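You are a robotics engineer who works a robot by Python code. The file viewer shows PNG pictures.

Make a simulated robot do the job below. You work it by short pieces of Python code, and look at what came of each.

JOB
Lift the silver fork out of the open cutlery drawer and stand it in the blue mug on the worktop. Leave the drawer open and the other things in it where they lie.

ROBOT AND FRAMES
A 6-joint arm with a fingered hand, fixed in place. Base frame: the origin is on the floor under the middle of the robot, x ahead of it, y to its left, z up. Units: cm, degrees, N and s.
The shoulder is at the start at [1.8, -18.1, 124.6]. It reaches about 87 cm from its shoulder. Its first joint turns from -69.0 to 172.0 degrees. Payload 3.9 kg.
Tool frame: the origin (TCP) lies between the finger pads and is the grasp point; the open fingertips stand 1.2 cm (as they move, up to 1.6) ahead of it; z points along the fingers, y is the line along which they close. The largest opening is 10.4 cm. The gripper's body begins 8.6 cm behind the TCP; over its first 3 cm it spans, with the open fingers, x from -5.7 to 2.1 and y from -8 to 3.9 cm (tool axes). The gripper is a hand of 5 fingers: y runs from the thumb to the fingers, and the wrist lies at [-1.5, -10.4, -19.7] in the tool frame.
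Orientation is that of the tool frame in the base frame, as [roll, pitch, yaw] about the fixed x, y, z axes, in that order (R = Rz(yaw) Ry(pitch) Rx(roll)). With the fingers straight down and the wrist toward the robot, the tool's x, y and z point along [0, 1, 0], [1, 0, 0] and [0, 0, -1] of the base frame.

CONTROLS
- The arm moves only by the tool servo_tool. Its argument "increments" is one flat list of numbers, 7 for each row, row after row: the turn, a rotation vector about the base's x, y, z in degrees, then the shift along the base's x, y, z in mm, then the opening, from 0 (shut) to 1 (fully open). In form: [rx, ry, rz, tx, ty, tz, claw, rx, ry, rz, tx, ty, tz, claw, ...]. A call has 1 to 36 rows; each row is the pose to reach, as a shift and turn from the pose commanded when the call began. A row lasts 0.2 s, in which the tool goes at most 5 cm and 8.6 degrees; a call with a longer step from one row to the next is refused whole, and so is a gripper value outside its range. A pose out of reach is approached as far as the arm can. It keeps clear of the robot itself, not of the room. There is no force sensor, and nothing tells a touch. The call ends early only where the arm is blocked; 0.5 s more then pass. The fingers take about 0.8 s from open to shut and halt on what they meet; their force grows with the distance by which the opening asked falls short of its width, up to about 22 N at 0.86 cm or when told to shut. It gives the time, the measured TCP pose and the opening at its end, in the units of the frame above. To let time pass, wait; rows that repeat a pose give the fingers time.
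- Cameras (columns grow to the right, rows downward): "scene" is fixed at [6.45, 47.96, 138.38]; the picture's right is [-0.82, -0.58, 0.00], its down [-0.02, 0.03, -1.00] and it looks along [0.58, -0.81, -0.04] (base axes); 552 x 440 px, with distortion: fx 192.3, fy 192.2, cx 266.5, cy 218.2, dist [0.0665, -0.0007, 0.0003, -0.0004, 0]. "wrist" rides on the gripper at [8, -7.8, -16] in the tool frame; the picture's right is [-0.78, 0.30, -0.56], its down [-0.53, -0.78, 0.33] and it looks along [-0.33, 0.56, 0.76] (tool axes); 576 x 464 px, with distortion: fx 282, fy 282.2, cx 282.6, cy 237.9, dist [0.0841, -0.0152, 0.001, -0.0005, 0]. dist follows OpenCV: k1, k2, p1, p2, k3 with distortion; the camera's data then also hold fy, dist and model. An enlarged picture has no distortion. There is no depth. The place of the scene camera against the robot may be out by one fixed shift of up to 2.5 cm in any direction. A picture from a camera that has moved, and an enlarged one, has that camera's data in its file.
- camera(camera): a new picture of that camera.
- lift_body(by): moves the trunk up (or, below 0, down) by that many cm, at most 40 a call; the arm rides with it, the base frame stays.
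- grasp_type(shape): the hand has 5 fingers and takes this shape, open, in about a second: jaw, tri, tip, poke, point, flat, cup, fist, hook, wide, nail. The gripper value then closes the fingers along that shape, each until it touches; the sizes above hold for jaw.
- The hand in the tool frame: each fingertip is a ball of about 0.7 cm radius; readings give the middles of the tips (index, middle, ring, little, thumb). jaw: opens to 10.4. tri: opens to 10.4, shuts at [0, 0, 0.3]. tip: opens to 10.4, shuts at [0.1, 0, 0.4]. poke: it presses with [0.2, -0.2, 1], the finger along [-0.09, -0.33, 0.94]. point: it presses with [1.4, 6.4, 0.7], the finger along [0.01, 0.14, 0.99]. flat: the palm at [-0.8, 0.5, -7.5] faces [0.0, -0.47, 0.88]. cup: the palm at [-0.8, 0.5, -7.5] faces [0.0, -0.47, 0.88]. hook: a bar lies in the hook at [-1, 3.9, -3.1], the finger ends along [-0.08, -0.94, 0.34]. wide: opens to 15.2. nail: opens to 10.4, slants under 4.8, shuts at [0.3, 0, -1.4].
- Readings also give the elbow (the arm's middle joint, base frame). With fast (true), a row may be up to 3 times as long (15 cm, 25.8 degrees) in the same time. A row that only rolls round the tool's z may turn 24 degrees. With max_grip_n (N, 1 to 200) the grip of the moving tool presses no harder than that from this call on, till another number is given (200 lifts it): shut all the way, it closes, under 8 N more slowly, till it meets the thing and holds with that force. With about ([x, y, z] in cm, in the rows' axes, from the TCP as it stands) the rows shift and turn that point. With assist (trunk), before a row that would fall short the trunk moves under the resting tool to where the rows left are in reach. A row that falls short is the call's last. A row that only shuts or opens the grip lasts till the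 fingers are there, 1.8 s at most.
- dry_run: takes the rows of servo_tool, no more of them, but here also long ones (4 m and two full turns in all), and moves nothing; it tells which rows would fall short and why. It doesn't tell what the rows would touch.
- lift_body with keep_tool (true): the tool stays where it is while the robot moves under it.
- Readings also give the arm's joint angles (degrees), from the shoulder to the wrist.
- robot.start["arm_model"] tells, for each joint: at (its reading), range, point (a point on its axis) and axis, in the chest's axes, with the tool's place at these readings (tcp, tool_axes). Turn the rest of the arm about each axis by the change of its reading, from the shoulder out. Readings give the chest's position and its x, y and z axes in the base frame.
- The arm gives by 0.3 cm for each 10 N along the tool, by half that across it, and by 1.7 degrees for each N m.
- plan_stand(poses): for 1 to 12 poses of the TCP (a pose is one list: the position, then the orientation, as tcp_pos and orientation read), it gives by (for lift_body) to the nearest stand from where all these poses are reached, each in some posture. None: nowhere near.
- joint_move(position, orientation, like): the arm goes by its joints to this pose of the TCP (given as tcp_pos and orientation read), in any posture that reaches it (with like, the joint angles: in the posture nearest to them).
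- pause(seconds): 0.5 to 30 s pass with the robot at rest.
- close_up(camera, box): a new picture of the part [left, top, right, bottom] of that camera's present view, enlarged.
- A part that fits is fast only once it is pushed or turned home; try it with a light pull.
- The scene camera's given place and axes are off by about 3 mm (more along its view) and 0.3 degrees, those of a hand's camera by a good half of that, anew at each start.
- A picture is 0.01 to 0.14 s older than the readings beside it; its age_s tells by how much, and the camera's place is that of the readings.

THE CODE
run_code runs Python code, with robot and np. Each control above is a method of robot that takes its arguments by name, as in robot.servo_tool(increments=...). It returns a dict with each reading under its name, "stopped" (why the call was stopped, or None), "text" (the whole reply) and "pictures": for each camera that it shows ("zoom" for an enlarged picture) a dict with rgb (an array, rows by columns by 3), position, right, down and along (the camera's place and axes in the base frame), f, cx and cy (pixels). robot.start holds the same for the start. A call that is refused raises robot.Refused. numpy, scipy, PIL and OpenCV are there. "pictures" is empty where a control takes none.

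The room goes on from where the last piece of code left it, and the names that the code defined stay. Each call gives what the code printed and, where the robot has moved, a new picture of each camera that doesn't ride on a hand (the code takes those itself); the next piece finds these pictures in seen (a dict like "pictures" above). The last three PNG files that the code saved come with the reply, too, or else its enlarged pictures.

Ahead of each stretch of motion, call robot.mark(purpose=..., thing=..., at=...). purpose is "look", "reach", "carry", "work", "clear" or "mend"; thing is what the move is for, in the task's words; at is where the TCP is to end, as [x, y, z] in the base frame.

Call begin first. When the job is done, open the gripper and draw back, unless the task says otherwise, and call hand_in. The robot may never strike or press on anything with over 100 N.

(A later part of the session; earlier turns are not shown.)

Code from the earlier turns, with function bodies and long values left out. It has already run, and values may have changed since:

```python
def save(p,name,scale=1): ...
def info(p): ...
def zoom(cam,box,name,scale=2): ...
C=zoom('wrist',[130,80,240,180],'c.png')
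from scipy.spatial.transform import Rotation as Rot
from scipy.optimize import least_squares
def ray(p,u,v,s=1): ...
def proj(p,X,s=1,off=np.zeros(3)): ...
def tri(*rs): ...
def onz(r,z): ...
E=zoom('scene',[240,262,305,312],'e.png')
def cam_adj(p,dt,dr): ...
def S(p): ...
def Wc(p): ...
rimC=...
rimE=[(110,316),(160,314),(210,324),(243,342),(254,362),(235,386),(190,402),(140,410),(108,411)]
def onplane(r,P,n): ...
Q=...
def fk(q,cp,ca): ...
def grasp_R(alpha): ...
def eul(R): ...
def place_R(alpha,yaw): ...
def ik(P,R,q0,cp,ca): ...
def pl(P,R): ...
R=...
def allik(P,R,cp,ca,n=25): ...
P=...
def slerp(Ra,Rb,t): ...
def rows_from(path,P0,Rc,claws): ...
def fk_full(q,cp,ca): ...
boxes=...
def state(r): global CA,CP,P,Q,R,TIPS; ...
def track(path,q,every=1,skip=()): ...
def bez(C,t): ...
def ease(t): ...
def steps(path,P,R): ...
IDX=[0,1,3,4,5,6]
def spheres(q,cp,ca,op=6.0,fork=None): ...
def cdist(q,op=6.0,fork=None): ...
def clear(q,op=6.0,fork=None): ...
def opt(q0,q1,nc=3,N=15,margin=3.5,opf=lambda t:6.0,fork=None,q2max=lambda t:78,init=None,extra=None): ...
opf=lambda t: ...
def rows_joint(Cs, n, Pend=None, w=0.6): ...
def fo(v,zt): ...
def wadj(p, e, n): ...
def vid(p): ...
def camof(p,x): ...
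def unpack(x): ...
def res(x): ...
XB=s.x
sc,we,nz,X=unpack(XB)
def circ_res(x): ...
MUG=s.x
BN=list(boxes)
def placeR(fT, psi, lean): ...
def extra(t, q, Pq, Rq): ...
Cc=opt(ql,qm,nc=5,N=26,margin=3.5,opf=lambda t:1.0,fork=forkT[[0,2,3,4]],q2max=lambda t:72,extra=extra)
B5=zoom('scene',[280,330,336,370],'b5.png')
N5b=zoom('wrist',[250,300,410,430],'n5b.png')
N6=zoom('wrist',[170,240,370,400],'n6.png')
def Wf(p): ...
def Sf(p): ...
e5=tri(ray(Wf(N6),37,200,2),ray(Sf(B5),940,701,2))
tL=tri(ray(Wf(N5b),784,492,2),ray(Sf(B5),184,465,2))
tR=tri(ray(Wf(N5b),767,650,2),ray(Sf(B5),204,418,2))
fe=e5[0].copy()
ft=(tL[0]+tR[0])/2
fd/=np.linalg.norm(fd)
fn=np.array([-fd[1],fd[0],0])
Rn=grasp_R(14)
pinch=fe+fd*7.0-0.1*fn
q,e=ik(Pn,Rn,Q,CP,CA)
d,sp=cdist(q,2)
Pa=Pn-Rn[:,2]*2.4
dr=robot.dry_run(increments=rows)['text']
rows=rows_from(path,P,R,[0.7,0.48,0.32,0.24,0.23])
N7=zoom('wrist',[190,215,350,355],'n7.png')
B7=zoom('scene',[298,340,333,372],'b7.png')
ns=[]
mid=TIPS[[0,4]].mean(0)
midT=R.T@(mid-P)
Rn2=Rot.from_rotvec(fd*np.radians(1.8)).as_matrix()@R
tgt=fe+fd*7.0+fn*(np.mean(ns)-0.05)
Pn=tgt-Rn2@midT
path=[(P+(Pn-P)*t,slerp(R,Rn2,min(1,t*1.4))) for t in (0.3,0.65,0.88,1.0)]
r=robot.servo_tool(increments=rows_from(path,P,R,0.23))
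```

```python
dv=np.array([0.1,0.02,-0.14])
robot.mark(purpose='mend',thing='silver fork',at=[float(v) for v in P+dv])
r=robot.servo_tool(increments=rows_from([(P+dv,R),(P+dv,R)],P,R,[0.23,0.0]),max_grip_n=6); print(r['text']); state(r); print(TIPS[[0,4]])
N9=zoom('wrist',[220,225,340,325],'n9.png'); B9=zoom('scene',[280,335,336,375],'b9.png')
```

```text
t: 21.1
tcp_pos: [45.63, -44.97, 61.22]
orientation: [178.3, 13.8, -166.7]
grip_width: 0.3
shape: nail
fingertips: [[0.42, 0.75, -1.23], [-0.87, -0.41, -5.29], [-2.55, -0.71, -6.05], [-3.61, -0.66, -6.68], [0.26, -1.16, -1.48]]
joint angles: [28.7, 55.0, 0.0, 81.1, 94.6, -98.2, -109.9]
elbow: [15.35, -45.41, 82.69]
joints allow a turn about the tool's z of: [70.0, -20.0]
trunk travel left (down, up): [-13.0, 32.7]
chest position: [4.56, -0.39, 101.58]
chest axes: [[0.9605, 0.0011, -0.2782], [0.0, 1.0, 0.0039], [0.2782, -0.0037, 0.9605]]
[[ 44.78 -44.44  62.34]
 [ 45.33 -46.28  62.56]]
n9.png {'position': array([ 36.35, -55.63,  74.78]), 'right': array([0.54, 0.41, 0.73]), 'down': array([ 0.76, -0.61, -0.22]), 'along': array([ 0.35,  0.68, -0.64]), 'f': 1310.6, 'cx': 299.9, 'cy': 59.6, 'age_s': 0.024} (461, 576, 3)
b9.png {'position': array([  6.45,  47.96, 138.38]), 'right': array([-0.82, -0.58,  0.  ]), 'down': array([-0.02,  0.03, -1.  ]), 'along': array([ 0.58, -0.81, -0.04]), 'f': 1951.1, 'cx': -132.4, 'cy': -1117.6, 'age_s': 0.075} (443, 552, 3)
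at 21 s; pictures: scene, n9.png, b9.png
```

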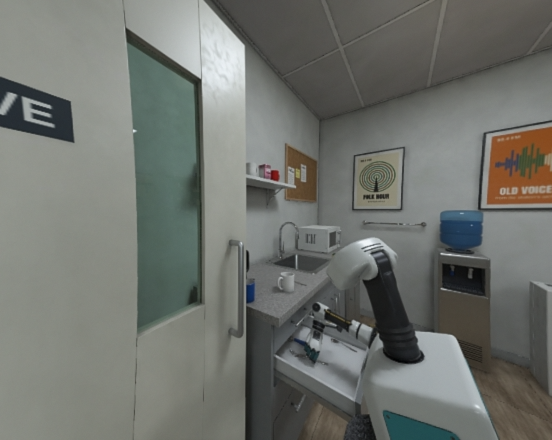

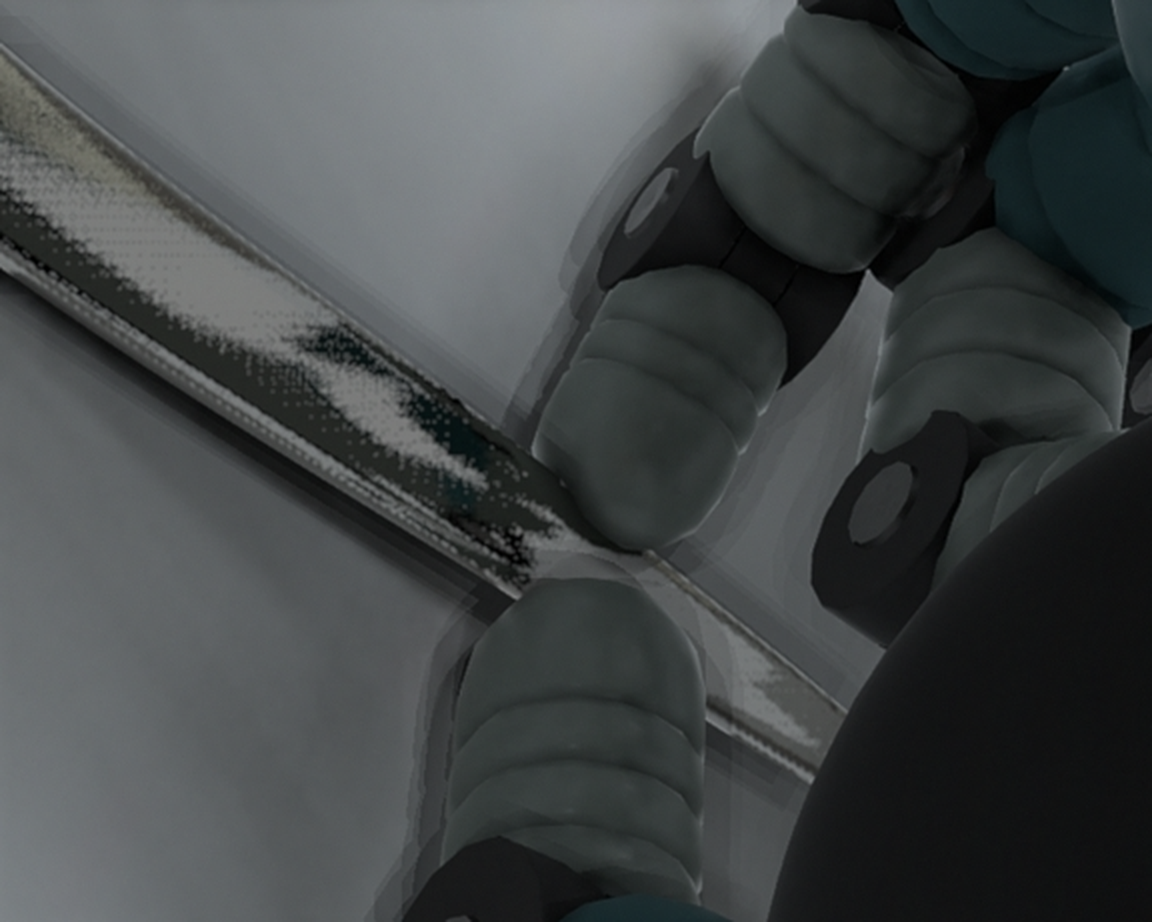

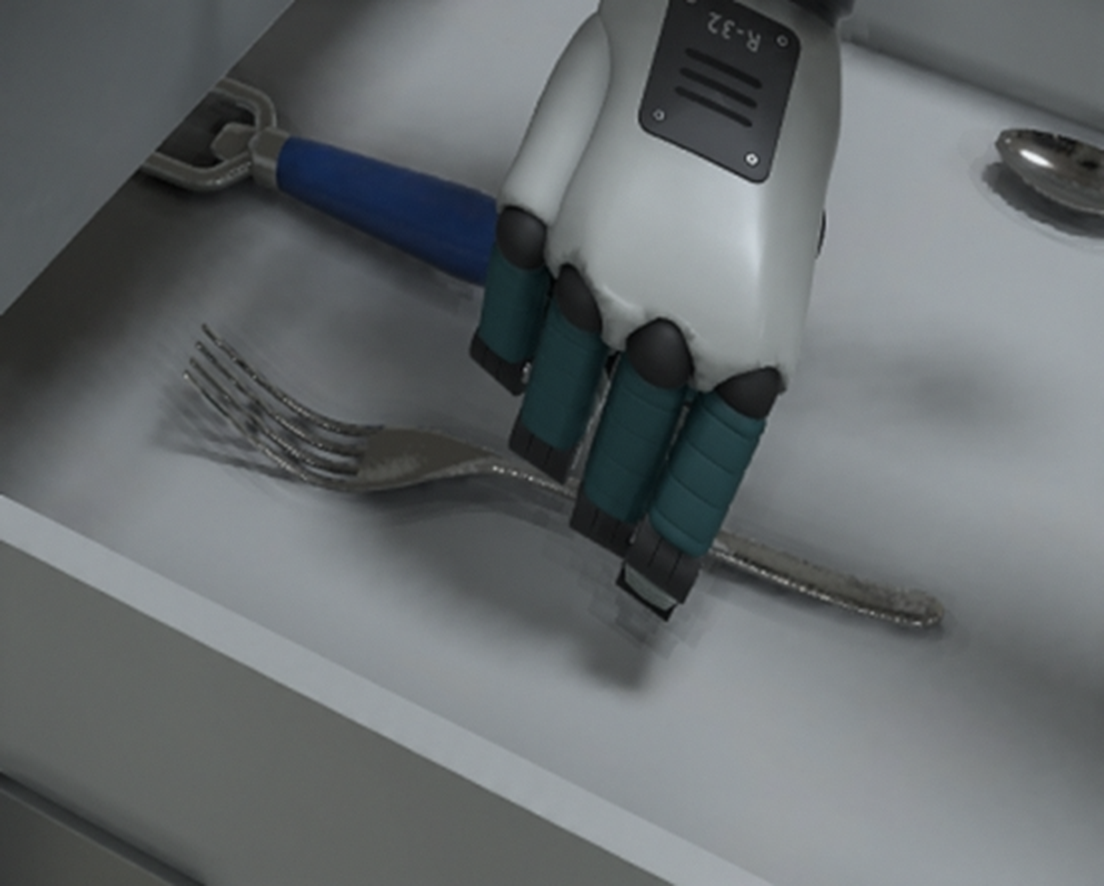

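```python
PG,RGr=P.copy(),R.copy()
robot.mark(purpose='carry',thing='silver fork',at=[74.0,-26.6,105.0])
path=[(P+np.array(d),R) for d in([0,0,0.4],[0,0,1.1],[-0.2,0,1.9],[-0.6,0.1,2.6],[-1.0,0.3,3.0])]
r=robot.servo_tool(increments=rows_from(path,P,R,0.0)); print(r['text']); state(r)
N10=zoom('wrist',[160,200,400,420],'n10.png'); B10=zoom('scene',[280,330,336,370],'b10.png')
```

```text
t: 22.5
tcp_pos: [44.8, -44.69, 64.12]
orientation: [178.4, 13.8, -166.6]
grip_width: 0.22
shape: nail
fingertips: [[0.42, 0.64, -1.31], [-0.91, -0.28, -5.65], [-2.48, -0.48, -6.4], [-3.76, -0.62, -6.91], [0.26, -1.16, -1.48]]
joint angles: [24.9, 61.3, 0.0, 86.9, 101.6, -95.2, -106.4]
elbow: [13.48, -47.18, 85.43]
joints allow a turn about the tool's z of: [40.0, -20.0]
trunk travel left (down, up): [-13.0, 32.7]
chest position: [4.55, -0.41, 101.58]
chest axes: [[0.9606, 0.0012, -0.2781], [0.0, 1.0, 0.0041], [0.2781, -0.0039, 0.9606]]
n10.png {'position': array([ 35.47, -55.47,  77.71]), 'right': array([0.54, 0.41, 0.73]), 'down': array([ 0.77, -0.61, -0.22]), 'along': array([ 0.35,  0.68, -0.64]), 'f': 607.0, 'cx': 293.1, 'cy': 81.3, 'age_s': 0.028} (461, 576, 3)
b10.png {'position': array([  6.45,  47.96, 138.38]), 'right': array([-0.82, -0.58,  0.  ]), 'down': array([-0.02,  0.03, -1.  ]), 'along': array([ 0.58, -0.81, -0.04]), 'f': 1948.4, 'cx': -132.2, 'cy': -1069.4, 'age_s': 0.078} (443, 552, 3)
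at 23 s; pictures: scene, n10.png, b10.png
```

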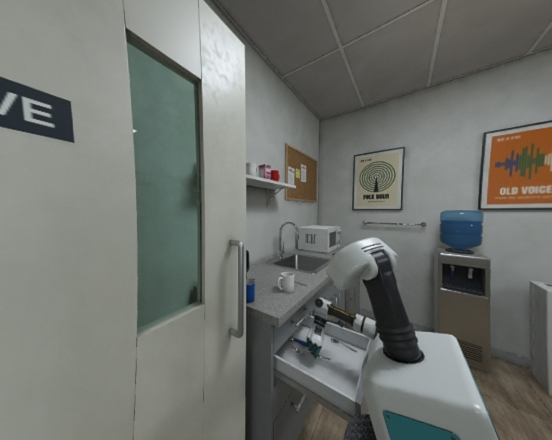

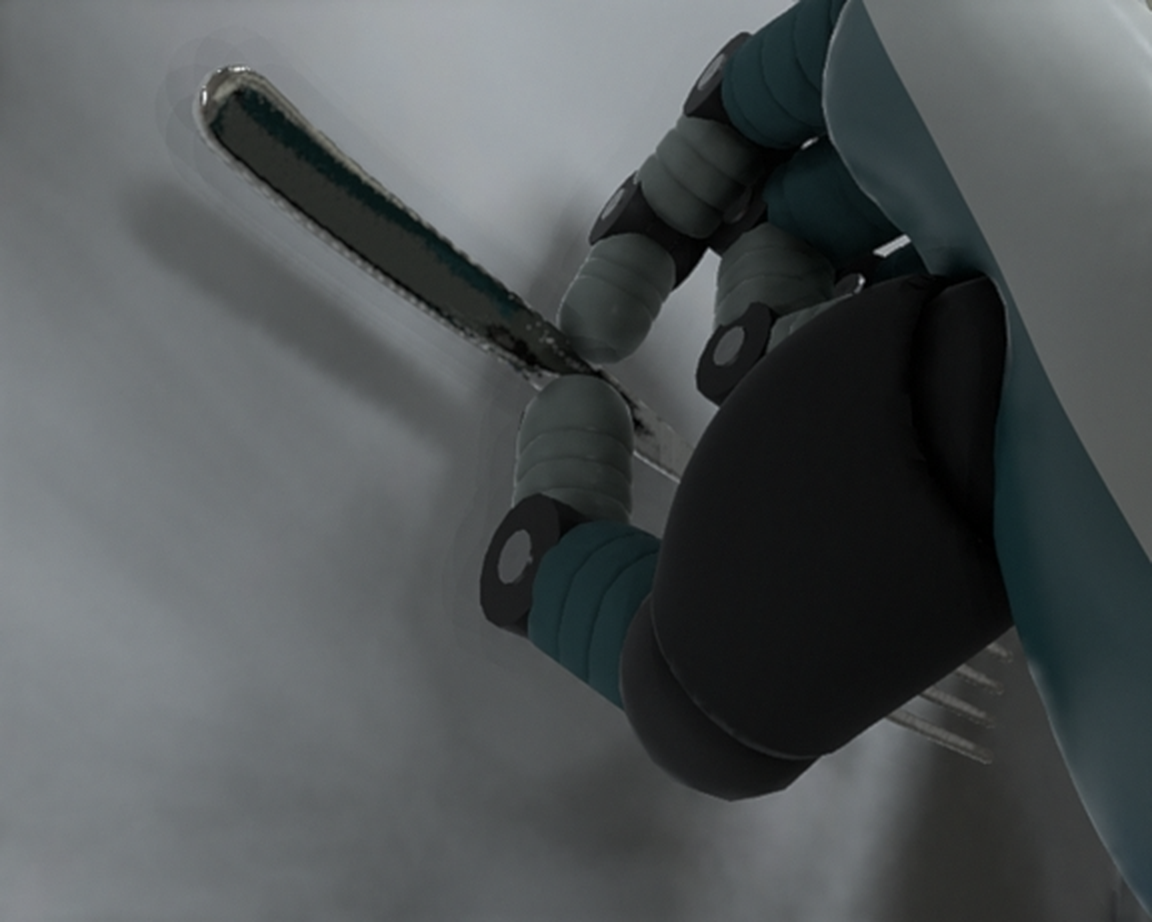

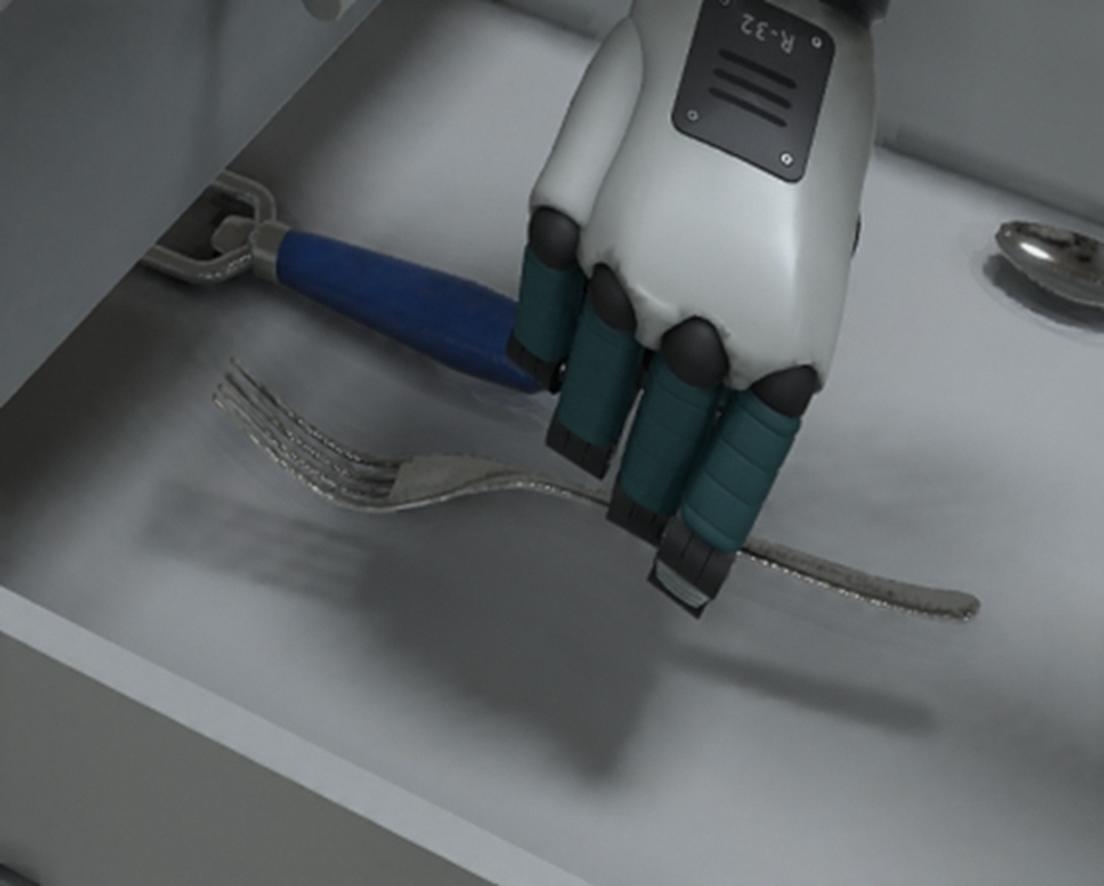

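```python
N11=zoom('wrist',[220,225,340,325],'n11.png'); N11b=zoom('wrist',[310,320,400,400],'n11b.png'); B11=zoom('scene',[280,330,336,370],'b11.png')
print(robot.camera(camera='wrist')['text'])
```

```text
n11.png {'position': array([ 35.47, -55.47,  77.71]), 'right': array([0.54, 0.41, 0.73]), 'down': array([ 0.77, -0.61, -0.22]), 'along': array([ 0.35,  0.68, -0.64]), 'f': 1310.6, 'cx': 299.9, 'cy': 59.6, 'age_s': 0.028} (461, 576, 3)
n11b.png {'position': array([ 35.47, -55.47,  77.71]), 'right': array([0.54, 0.41, 0.73]), 'down': array([ 0.77, -0.61, -0.22]), 'along': array([ 0.35,  0.68, -0.64]), 'f': 1680.2, 'cx': -134.6, 'cy': -478.8, 'age_s': 0.028} (461, 576, 3)
b11.png {'position': array([  6.45,  47.96, 138.38]), 'right': array([-0.82, -0.58,  0.  ]), 'down': array([-0.02,  0.03, -1.  ]), 'along': array([ 0.58, -0.81, -0.04]), 'f': 1948.4, 'cx': -132.2, 'cy': -1069.4, 'age_s': 0.078} (443, 552, 3)
taken
at 23 s; pictures: n11.png, n11b.png, b11.png
```

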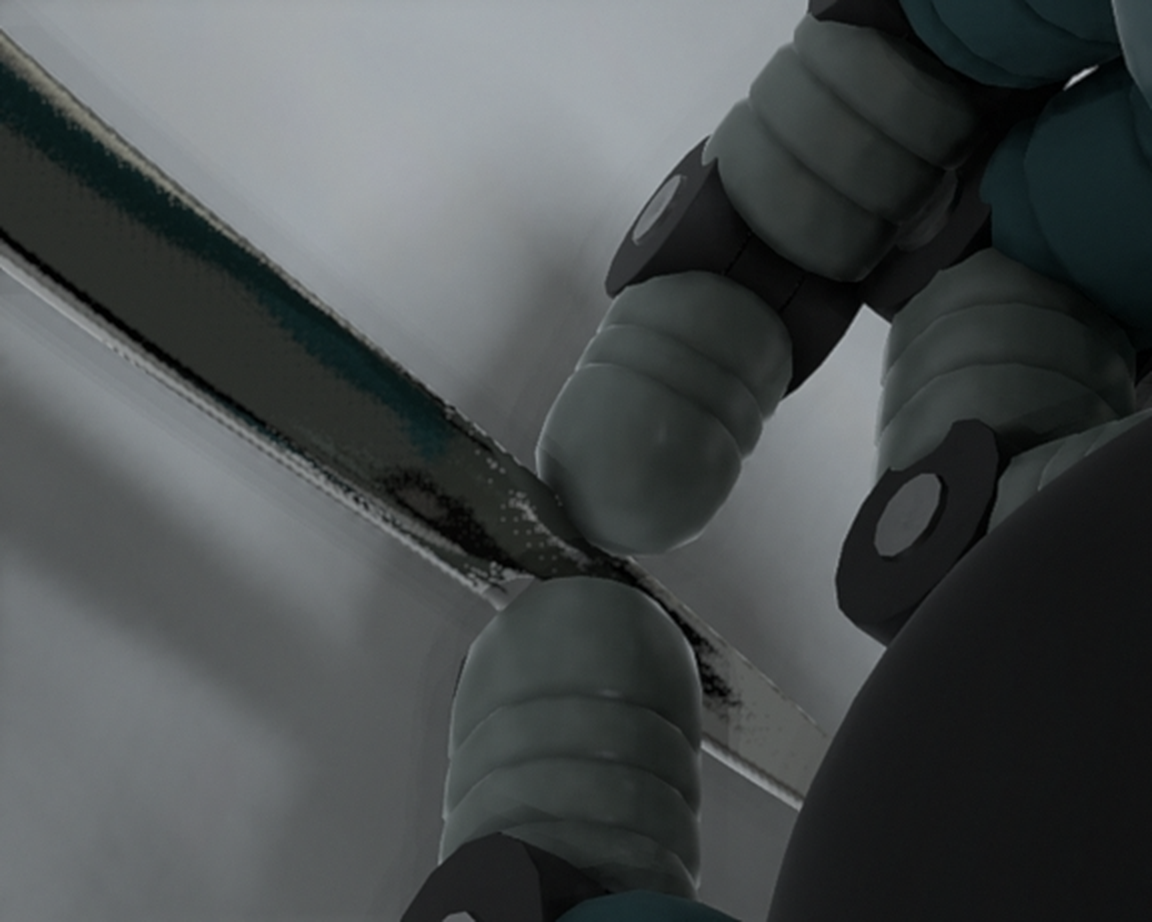

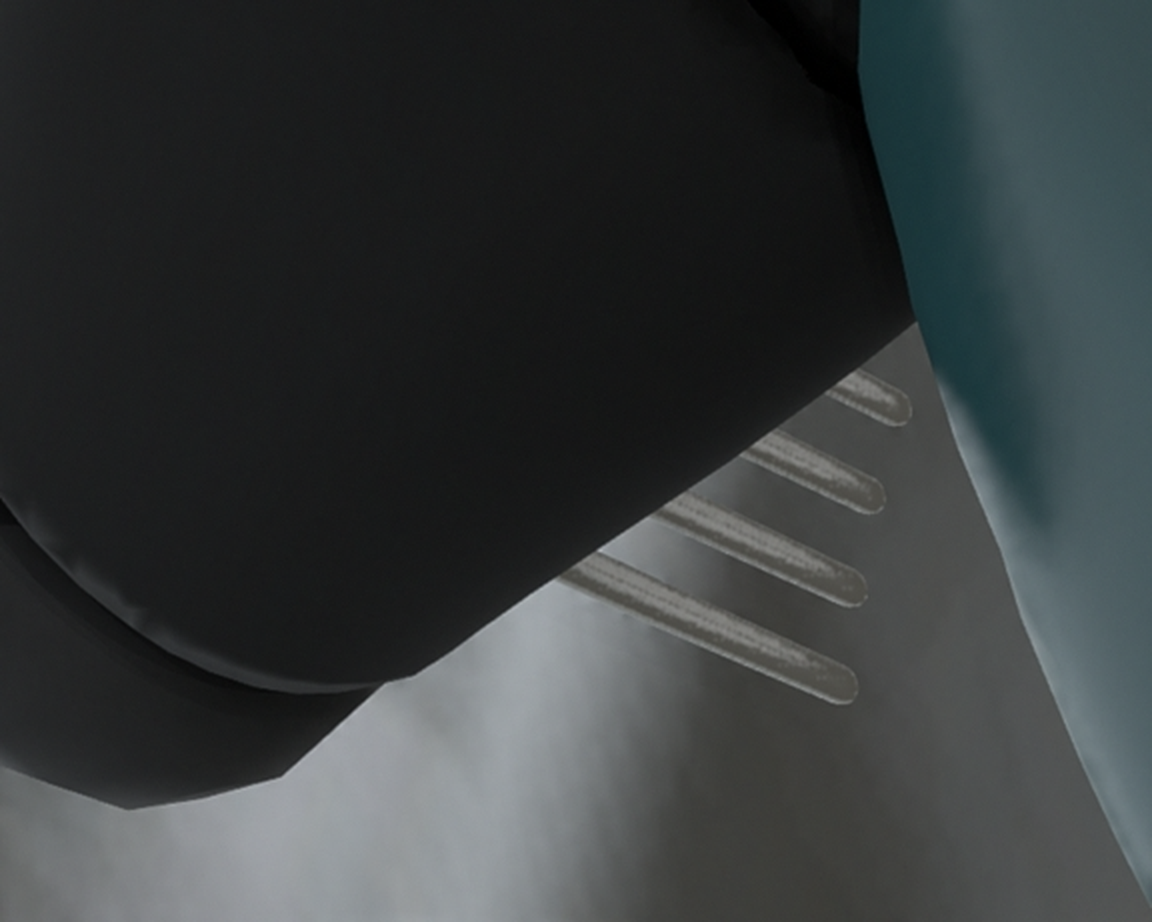

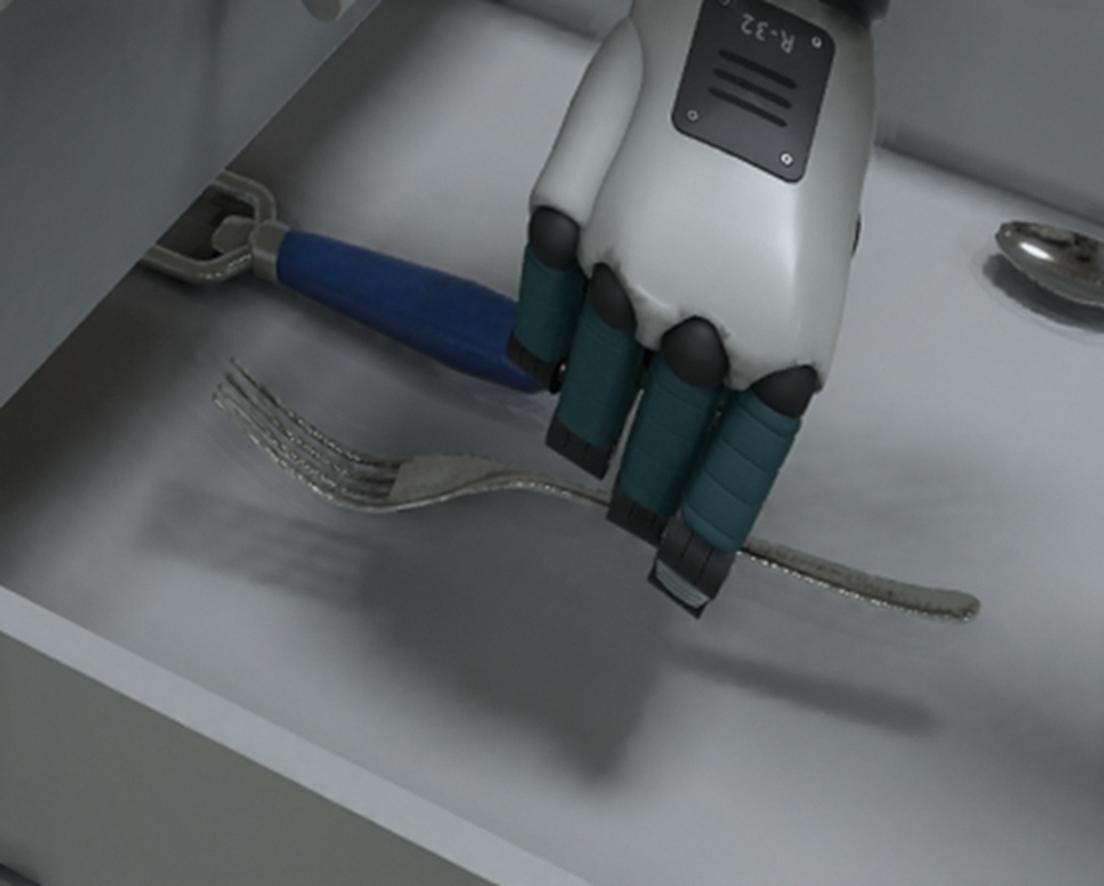

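```python
e_=tri(ray(Wf(N10),210,76,2),ray(Sf(B10),979,605,2)); l_=tri(ray(Wf(N11b),905,413,2),ray(Sf(B10),214,397,2)); r_=tri(ray(Wf(N11b),851,690,2),ray(Sf(B10),233,359,2))
print(e_,l_,r_)
endT=(e_[0]-P)@R; tipT=((l_[0]+r_[0])/2-P)@R; latT=(l_[0]-r_[0])@R
print('end',endT,'tips',tipT,'lat',latT,np.linalg.norm(tipT-endT)); print('before lift',(fe-PG)@RGr,(ft-PG)@RGr)
a=(tipT-endT)/np.linalg.norm(tipT-endT); nn=np.cross(latT,a); nn/=np.linalg.norm(nn); nn*=np.sign(nn[2]); print(nn)
forkT=np.array([endT,endT+a*6+nn*0.2,endT+a*11+nn*0.25,endT+a*15+nn*1.4,tipT])
boxes['floor']=([22,-70,55],[60,-27,59.5]); BL=np.array([b[0] for b in boxes.values()],float);BH=np.array([b[1] for b in boxes.values()],float)
PSI=62
Rp,h=placeR(forkT,PSI,12); Pp=np.r_[MUG[:2],MUG[2]+3]-Rp@forkT[-1]
qm,e=ik(Pp,Rp,[92,18,0,80,39,-84,68],CP,CA); print(Pp,np.round(qm),e,Rp)
Cc=opt(Q,qm,nc=5,N=30,margin=4.0,opf=lambda t:1.0,fork=forkT[[0,2,3,4]],q2max=lambda t:72,extra=extra,init=np.concatenate([c[IDX] for c in Cc[1:-1]]))
for t in np.linspace(0,1,16):
    q=bez(Cc,t); Pq,Rq,pts=fk(q,CP,CA); print(np.round(Pq,1),'tines',np.round(Pq+Rq@forkT[-1],1),np.round(q),'elb',np.round(pts[3]),clear(q,1.0,forkT[[0,2,3,4]]))
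path,T=rows_joint(Cc,36,w=0.5); print(steps(path,P,R)); rows=rows_from(path,P,R,0.0); print(robot.dry_run(increments=rows)['text'])
```

```text
(array([ 37.55, -46.98,  65.48]), [0.08, 0.08]) (array([ 56.16, -41.55,  66.23]), [0.09, 0.09]) (array([ 56.58, -43.42,  66.02]), [0.1, 0.1])
end [ 7.04 -0.46 -3.14] tips [-11.9   -0.56   0.85] lat [-0.07  1.92 -0.15] 19.364323665636984
before lift [ 6.97 -0.39 -2.96] [-12.2   -0.3    0.15]
[0.2  0.08 0.98]
[ 75.95 -23.47 115.09] [ 95.  15.   0.  75.  36. -86.  62.] 1.6469413717489865e-11 [[ 0.19  0.88  0.43]
 [ 0.36 -0.47  0.81]
 [ 0.91  0.   -0.41]]
[ 44.7 -44.4  64.5] tines [ 56.3 -42.2  66.5] [  25.   61.    0.   87.  102.  -95. -106.] elb [ 14. -47.  85.] ('j7', 'bar', 2.4)
[ 41.  -41.6  66.4] tines [ 52.9 -41.3  65.6] [ 17.  68.   0. 100. 104. -91. -83.] elb [ 12. -49.  88.] ('j7', 'bar', 3.9)
[ 38.8 -38.3  69.6] tines [ 50.3 -39.8  66.6] [ 17.  71.   0. 109. 107. -92. -62.] elb [ 12. -49.  90.] ('j7', 'worktop', 3.8)
[ 38.  -35.6  73.9] tines [ 48.5 -39.3  69.5] [ 22.  73.   0. 114. 109. -95. -41.] elb [ 12. -50.  91.] ('j7', 'worktop', 3.9)
[ 38.  -33.7  78.8] tines [ 47.3 -39.4  73.8] [ 29.  73.   0. 118. 111. -98. -22.] elb [ 13. -50.  92.] ('j7', 'worktop', 4.4)
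[ 38.6 -32.3  83.8] tines [ 46.4 -39.8  78.7] [  37.   73.    0.  119.  113. -102.   -5.] elb [ 15. -50.  92.] ('fork', 'bar', 3.8)
[ 39.7 -31.2  88.7] tines [ 45.8 -40.   83.5] [  46.   72.    0.  120.  114. -104.   10.] elb [ 16. -49.  93.] ('hand', 'worktop', 4.2)
[ 41.2 -30.2  93.3] tines [ 45.6 -39.9  87.8] [  54.   70.    0.  119.  114. -105.   23.] elb [ 18. -49.  93.] ('hand', 'worktop', 4.1)
[ 43.4 -29.5  97.5] tines [ 46.3 -39.4  91.5] [  62.   67.    0.  117.  111. -105.   34.] elb [ 20. -48.  94.] ('fork', 'worktop', 4.2)
[ 46.5 -28.9 101.6] tines [ 48.1 -38.5  94.7] [  68.   62.    0.  114.  106. -105.   43.] elb [ 23. -47.  93.] ('fork', 'worktop', 3.8)
[ 50.3 -28.5 105.4] tines [ 51.  -37.4  97.5] [  74.   55.    0.  111.   97. -104.   49.] elb [ 26. -45.  93.] ('fork', 'worktop', 5.1)
[ 54.7 -28.  108.9] tines [ 54.8 -36.  100. ] [  79.   48.    0.  106.   87. -103.   54.] elb [ 30. -43.  93.] ('fork', 'wmug', 7.0)
[ 59.7 -27.3 111.8] tines [ 59.2 -34.2 102.1] [  84.   39.    0.  101.   74. -102.   56.] elb [ 33. -39.  94.] ('fork', 'wmug', 7.9)
[ 64.8 -26.2 114.1] tines [ 63.9 -32.  103.7] [ 88.  30.   0.  94.  61. -99.  58.] elb [ 37. -35.  95.] ('fork', 'mug', 6.0)
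[ 70.2 -24.8 115.4] tines [ 68.6 -29.4 104.5] [ 92.  22.   0.  86.  47. -94.  59.] elb [ 39. -30.  96.] ('fork', 'mug', 3.8)
[ 76.  -23.5 115.1] tines [ 73.6 -26.8 103.9] [ 95.  15.   0.  75.  36. -86.  62.] elb [ 40. -27.  97.] ('fork', 'mug', 3.0)
(np.float64(2.9954810867962385), np.float64(6.191632961608449))
every row is in reach
fingertips at the last pose, as now bent (base frame): [[75.9, -24.8, 116.0], [72.9, -28.4, 116.6], [72.1, -29.4, 115.5], [71.6, -30.2, 114.6], [74.2, -24.1, 116.0]]
at 23 s; pictures: scene
```

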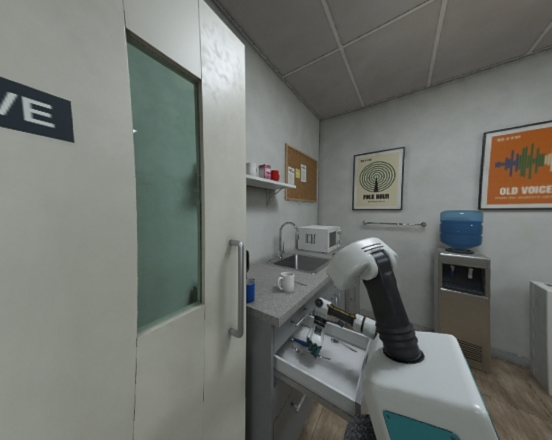

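```python
path,T=rows_joint(Cc,33,w=0.55); print(steps(path,P,R)); rows=rows_from(path,P,R,0.0); dr=robot.dry_run(increments=rows)['text']; print(dr)
if dr.startswith('every'):
    robot.mark(purpose='carry',thing='silver fork',at=[74.8,-25.3,103.6])
    r=robot.servo_tool(increments=rows); print(r['text']); state(r)
    W12=robot.camera(camera='wrist')['pictures']['wrist']; save(W12,'w12.png',2)
    B12=zoom('scene',[230,225,330,310],'b12.png')
```

```text
(np.float64(3.3163456203996615), np.float64(6.906877886124612))
every row is in reach
fingertips at the last pose, as now bent (base frame): [[75.9, -24.8, 116.0], [72.9, -28.4, 116.6], [72.1, -29.4, 115.5], [71.6, -30.2, 114.6], [74.2, -24.1, 116.0]]
t: 30.1
tcp_pos: [75.84, -23.74, 115.04]
orientation: [179.6, -66.4, 62.2]
grip_width: 0.15
shape: nail
fingertips: [[0.35, 0.62, -1.39], [-0.96, -0.28, -5.62], [-2.46, -0.49, -6.3], [-3.6, -0.55, -6.78], [0.26, -1.16, -1.48]]
joint angles: [94.4, 14.8, 0.0, 76.5, 35.7, -86.7, 62.6]
elbow: [40.2, -26.62, 96.77]
joints allow a turn about the tool's z of: [50.0, -80.0]
trunk travel left (down, up): [-13.0, 32.7]
chest position: [4.77, -0.28, 101.47]
chest axes: [[0.96, 0.0008, -0.2798], [0.0, 1.0, 0.0027], [0.2799, -0.0026, 0.96]]
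b12.png {'position': array([  6.45,  47.96, 138.38]), 'right': array([-0.82, -0.58,  0.  ]), 'down': array([-0.02,  0.03, -1.  ]), 'along': array([ 0.58, -0.81, -0.04]), 'f': 1017.4, 'cx': 205.3, 'cy': -35.8, 'age_s': 0.099} (443, 552, 3)
at 30 s; pictures: scene, w12.png, b12.png
```

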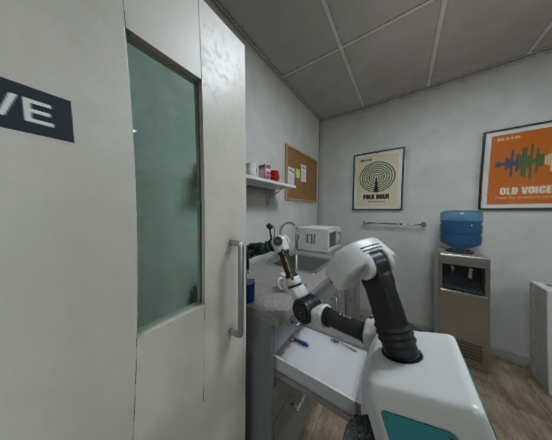

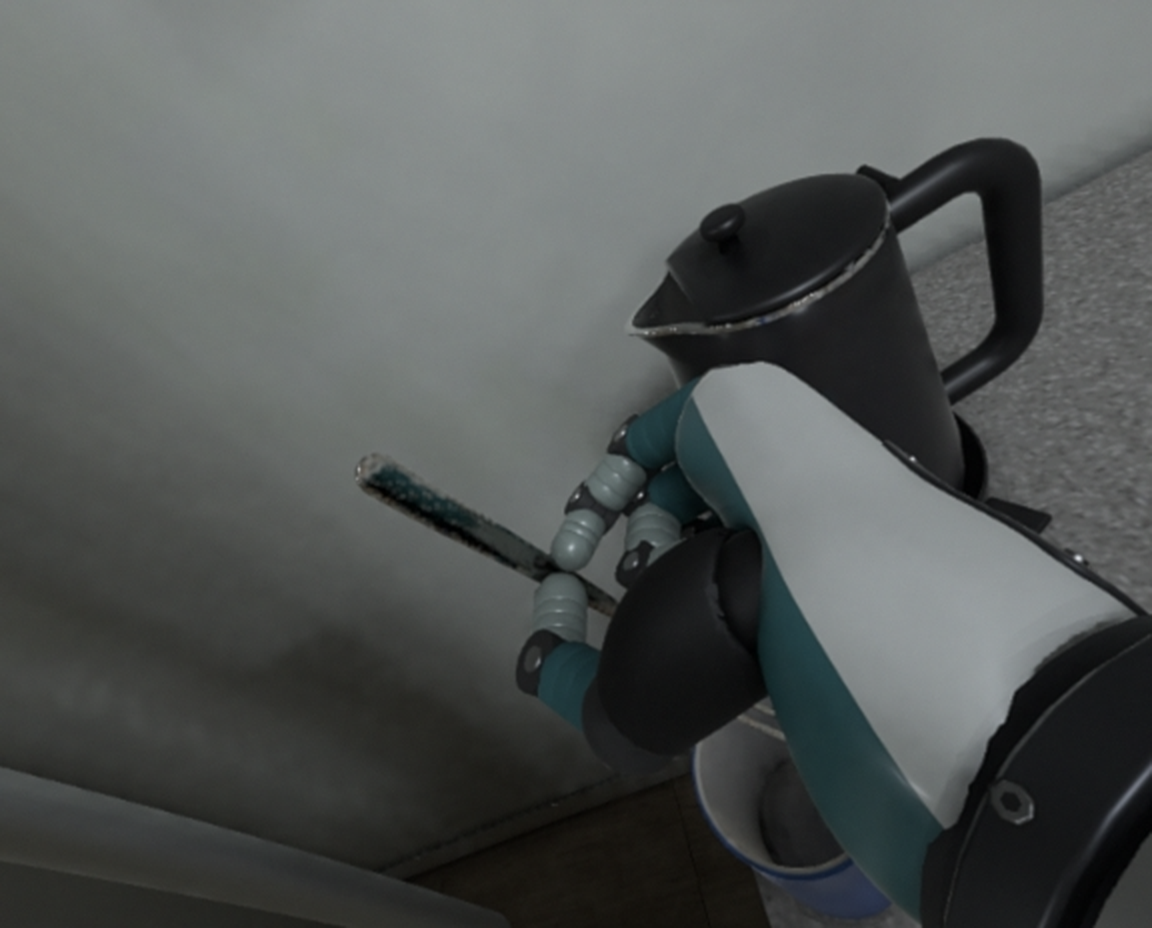

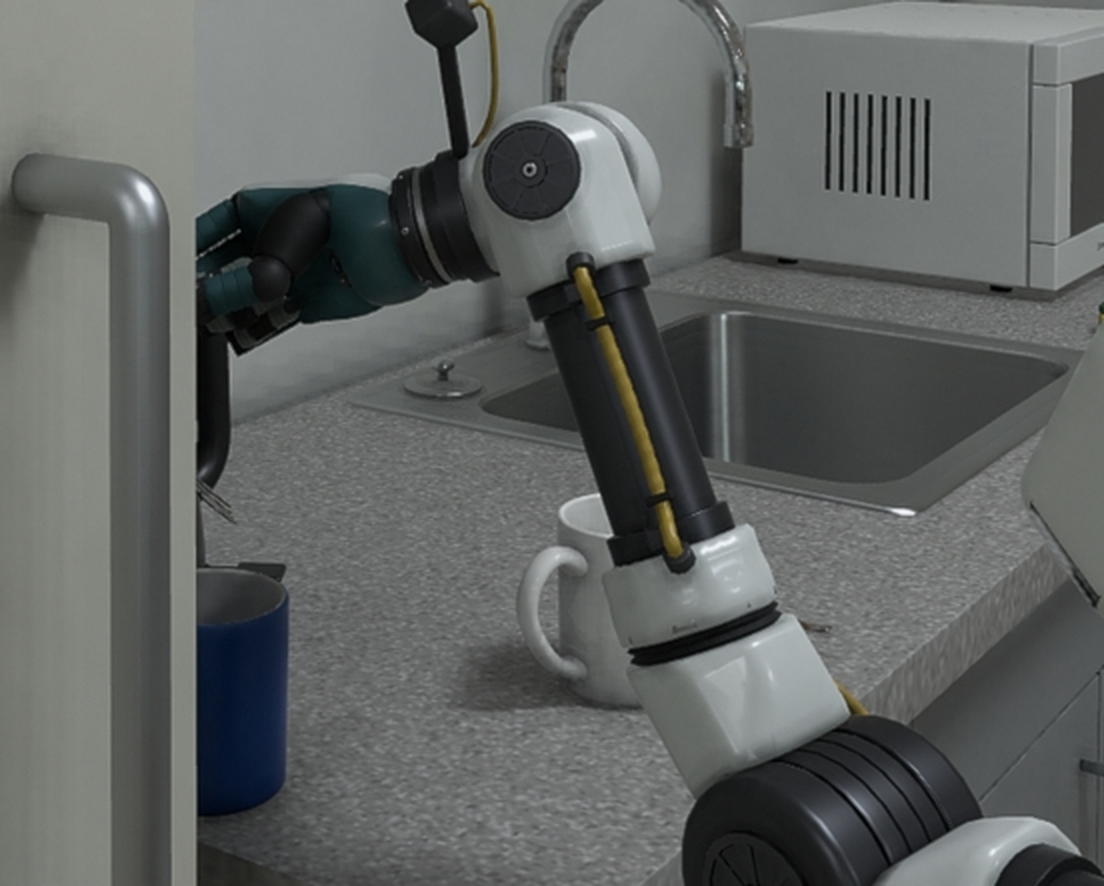

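```python
N12=zoom('wrist',[335,335,455,462],'n12.png'); B12z=zoom('scene',[240,262,268,304],'b12z.png'); N12b=zoom('wrist',[165,210,325,330],'n12b.png')
print(proj(Wf(N12),[P+R@tipT,MUG[:3],[MUG[0],MUG[1],92.1]],2),proj(Sf(B12z),P+R@tipT,2),proj(Wf(N12b),P+R@endT,2))
```

```text
n12.png {'position': array([ 63.56, -30.05, 128.97]), 'right': array([-0.13, -0.86, -0.49]), 'down': array([-0.64,  0.45, -0.62]), 'along': array([ 0.76,  0.23, -0.61]), 'f': 1081.4, 'cx': -127.6, 'cy': -359.0, 'age_s': 0.049} (461, 576, 3)
b12z.png {'position': array([  6.45,  47.96, 138.38]), 'right': array([-0.82, -0.58,  0.  ]), 'down': array([-0.02,  0.03, -1.  ]), 'along': array([ 0.58, -0.81, -0.04]), 'f': 2073.9, 'cx': 410.0, 'cy': -470.4, 'age_s': 0.099} (443, 552, 3)
n12b.png {'position': array([ 63.56, -30.05, 128.97]), 'right': array([-0.13, -0.86, -0.49]), 'down': array([-0.64,  0.45, -0.62]), 'along': array([ 0.76,  0.23, -0.61]), 'f': 1027.0, 'cx': 421.9, 'cy': 115.3, 'age_s': 0.049} (461, 576, 3)
[[517.28 269.31]
 [564.61 351.35]
 [721.45 550.9 ]] [[413.42 300.62]] [[248.95 104.22]]
at 30 s; pictures: n12.png, b12z.png, n12b.png
```

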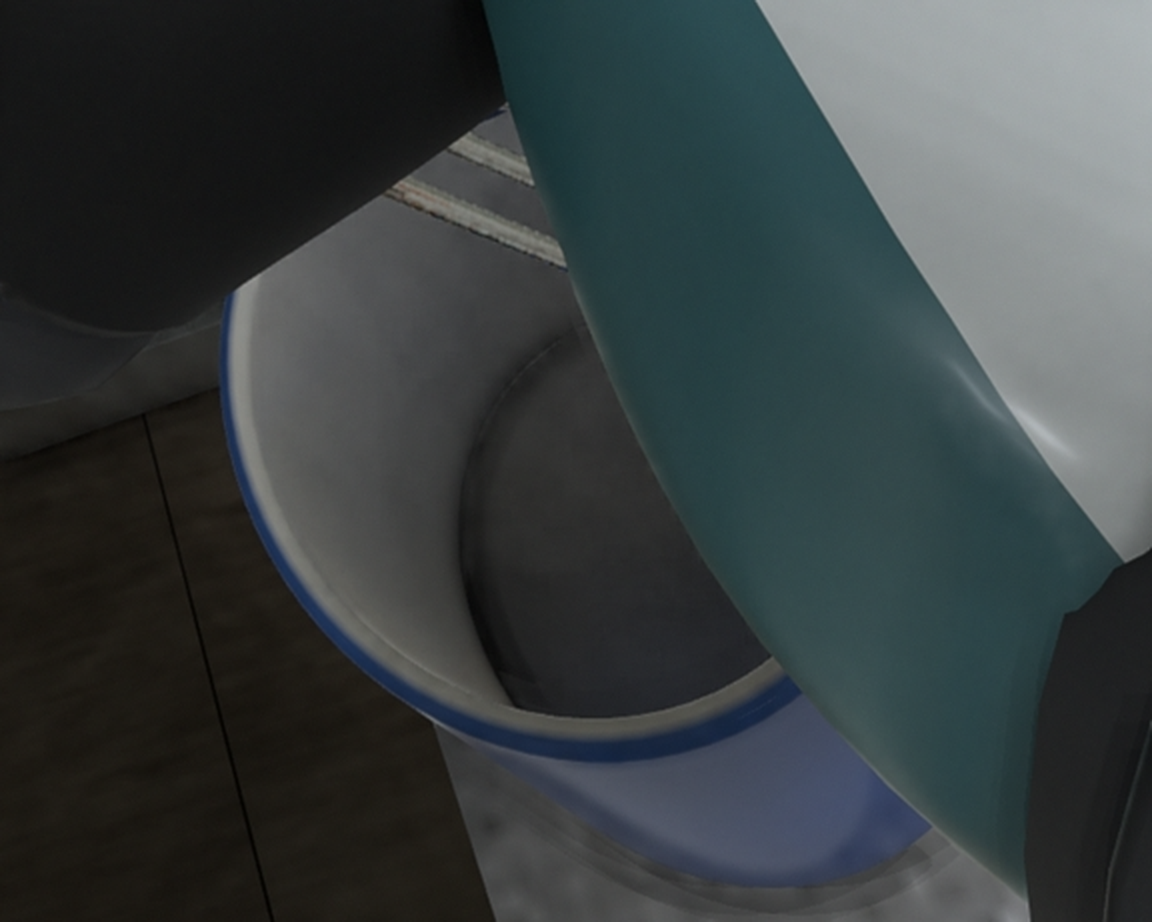

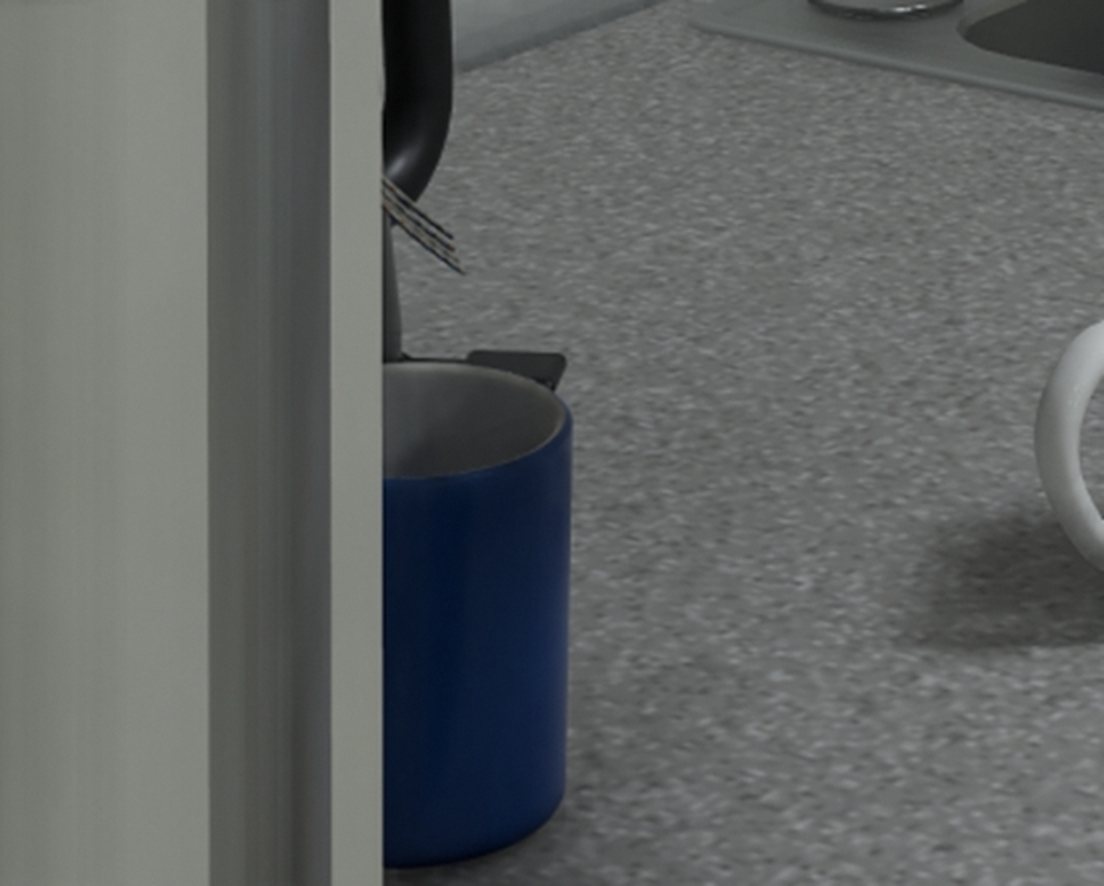

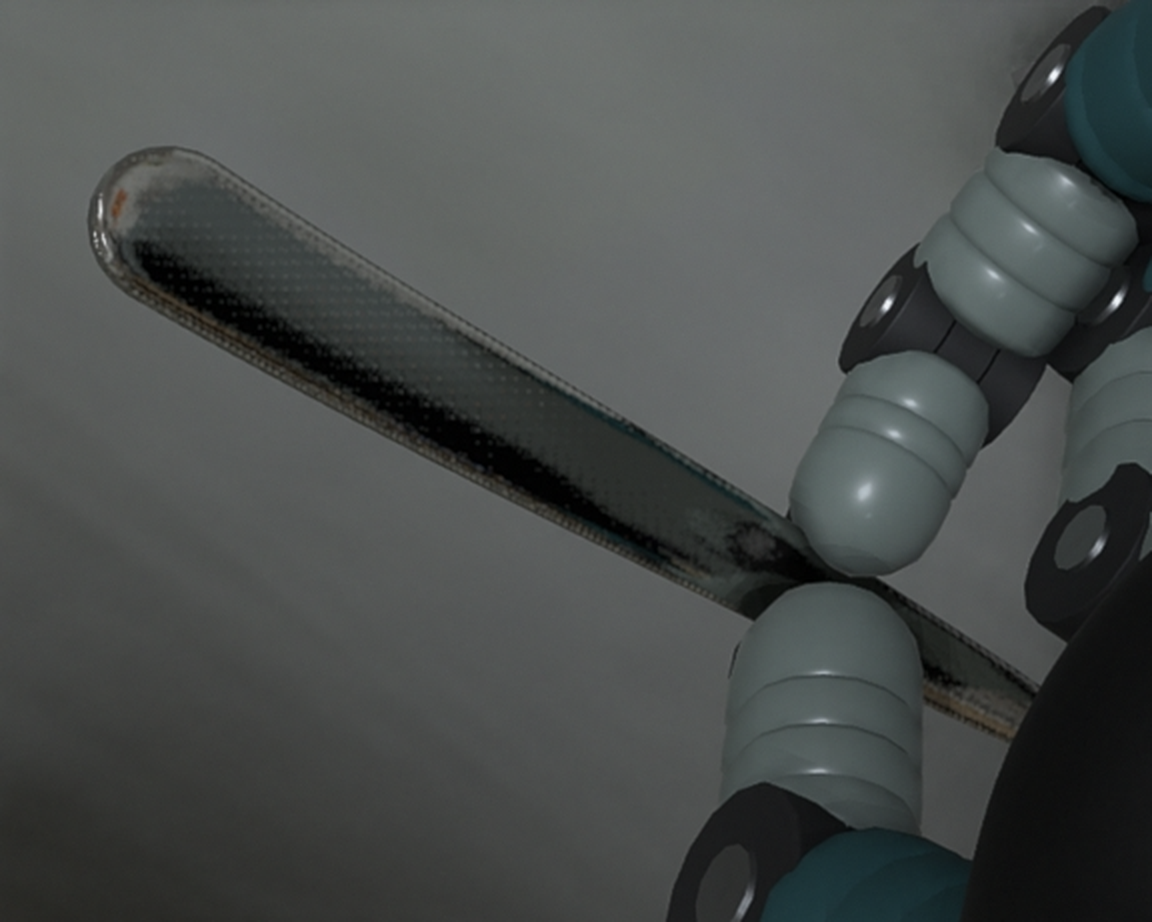

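```python
from scipy.interpolate import PchipInterpolator
hs=PchipInterpolator([0,1.3,2.86,4.45,6.05,7.67,9.3,10.5,11.6,12.8,14,15,16,17,18,19.3],[0.2,0.15,0.2,0.4,0.56,0.7,0.85,0.98,1.0,0.8,0.42,0.17,0.25,0.6,1.15,1.9])
def fm(s,n=0): s=np.atleast_1d(np.array(s,float)); return np.stack([s,0*s+n,hs(s)],1)
def kabsch(A_,B_):
    a0,b0=A_.mean(0),B_.mean(0); Rk=Rot.align_vectors(B_-b0,A_-a0)[0]; return np.r_[b0-Rk.apply(a0),Rk.as_rotvec()]
x0=kabsch(np.vstack([fm(0),fm(19.3,.97),fm(19.3,-.97)]),np.array([endT,tipT+latT/2,tipT-latT/2]))
def FT(x,pts): return Rot.from_rotvec(x[3:]).apply(pts)+x[:3]
def FB(x,pts): return P+FT(x,pts)@R.T
def dline(uv,pt):
    a,b=uv[:-1],uv[1:]; t=np.clip(((pt-a)*(b-a)).sum(1)/((b-a)**2).sum(1),0,1); c=a+t[:,None]*(b-a); i=np.argmin(np.linalg.norm(c-pt,axis=1)); d=(b-a)[i]/np.linalg.norm((b-a)[i]); e=pt-c[i]; return d[0]*e[1]-d[1]*e[0]
pinT=np.array([0.2,-0.3,-1.45])
def fres(x):
    r=list((proj(Wf(N12b),FB(x,fm(0)),2)[0]-[105,172])/6)
    cl=proj(Wf(N12b),FB(x,fm(np.linspace(0,12,25))),2); r+=[dline(cl,np.array(p))/5 for p in[(300,299),(500,420),(700,530),(1000,697)]]
    for n_,pp in[(-1.0,[(400,188),(555,252)]),(-0.33,[(462,146),(525,171)])]:
        cl=proj(Wf(N12),FB(x,fm(np.linspace(15,19.3,10),n_)),2); r+=[dline(cl,np.array(p))/6 for p in pp]
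    r+=list((proj(Sf(B12z),FB(x,np.vstack([fm(19.3,.97),fm(19.3,-.97)])),2)-[[453,236],[465,272]]).ravel()/8)
    c=FT(x,fm(np.linspace(4,10,121))); i=np.argmin(np.abs(c[:,0]-pinT[0])); r+=list((c[i]-pinT)[1:]/0.2)
    return np.array(r)
s=least_squares(fres,x0); xf=s.x; print(s.cost,np.round(s.fun,1))
print('before',FT(x0,fm([0,7,15,19.3]))); print('now',FT(xf,fm([0,7,15,19.3])),'lat',Rot.from_rotvec(xf[3:]).apply([0,1,0])); print('base',FB(xf,fm([0,7,15,19.3])))
rimN=[(232,295),(221,360),(232,455),(275,560),(340,650),(430,715),(520,750),(610,762),(710,745),(798,697)]
def cres(x):
    r=[np.hypot(*(onz(ray(Wf(N12),u,v,2),x[2]-0.15)[:2]-x[:2]))-x[3] for u,v in rimN]
    for u,v in rimC: r.append(np.hypot(*(onz(ray(camof(C,XB),u,v,2),x[2])[:2]-x[:2]))-x[3])
    for u,v in rimE: r.append(np.hypot(*(onz(ray(Sf(E),u,v,2),x[2])[:2]-x[:2]))-x[3])
    return r
s=least_squares(cres,MUG); print('mug',s.x,np.round(s.fun,2)); MUG=s.x
for z_ in(91.8,92.2,92.6): print(z_,[round(np.hypot(*(onz(ray(Wf(N12),u,v,2),z_)[:2]-MUG[:2])),2) for u,v in[(580,322),(510,375),(468,460),(459,550),(478,640),(508,700)]])
print('inner rim',[round(np.hypot(*(onz(ray(Wf(N12),u,v,2),MUG[2]-0.1)[:2]-MUG[:2])),2) for u,v in[(252,370),(290,530),(400,655),(600,717),(770,660)]])
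print('foot',[[round(np.hypot(*(onz(ray(Wf(N12),u,v,2),z_)[:2]-MUG[:2])),2) for u,v in[(640,852),(760,887),(860,870),(925,832)]] for z_ in (91.5,92)])
```

```text
2.308343751102593 [-0.4  1.1 -0.   0.9  0.7  0.  -0.3 -0.6  0.3  0.  -0.6 -0.3  0.1 -0.6
 -0.8  0.5]
before [[  7.05  -0.46  -3.15]
 [  0.22  -0.48  -1.53]
 [ -7.29  -0.43   1.25]
 [-11.91  -0.56   0.85]]
now [[  7.53  -0.93  -1.97]
 [  0.55  -0.47  -1.37]
 [ -7.26   0.21   0.27]
 [-11.78   0.24  -0.78]] lat [ 0.05  0.98 -0.18]
base [[ 75.58 -22.23 122.72]
 [ 74.93 -24.43 116.09]
 [ 74.79 -26.2  108.28]
 [ 73.52 -28.66 104.56]]
mug [ 73.59 -26.72 100.89   3.98] [ 0.09  0.16  0.17  0.14  0.15  0.08  0.03 -0.01 -0.06 -0.11 -0.17 -0.17
 -0.16 -0.13 -0.1  -0.08 -0.08 -0.07 -0.09  0.02  0.05  0.06 -0.02 -0.
 -0.1  -0.09  0.12  0.03 -0.    0.11  0.18  0.07  0.02 -0.03]
91.8 [np.float64(3.59), np.float64(3.66), np.float64(3.67), np.float64(3.68), np.float64(3.68), np.float64(3.65)]
92.2 [np.float64(3.44), np.float64(3.51), np.float64(3.54), np.float64(3.58), np.float64(3.61), np.float64(3.6)]
92.6 [np.float64(3.29), np.float64(3.36), np.float64(3.41), np.float64(3.48), np.float64(3.54), np.float64(3.56)]
inner rim [np.float64(3.72), np.float64(3.79), np.float64(3.72), np.float64(3.58), np.float64(3.5)]
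foot [[np.float64(3.85), np.float64(3.77), np.float64(3.67), np.float64(3.62)], [np.float64(3.87), np.float64(3.83), np.float64(3.75), np.float64(3.71)]]
at 30 s; pictures: none, as the robot has not moved
```

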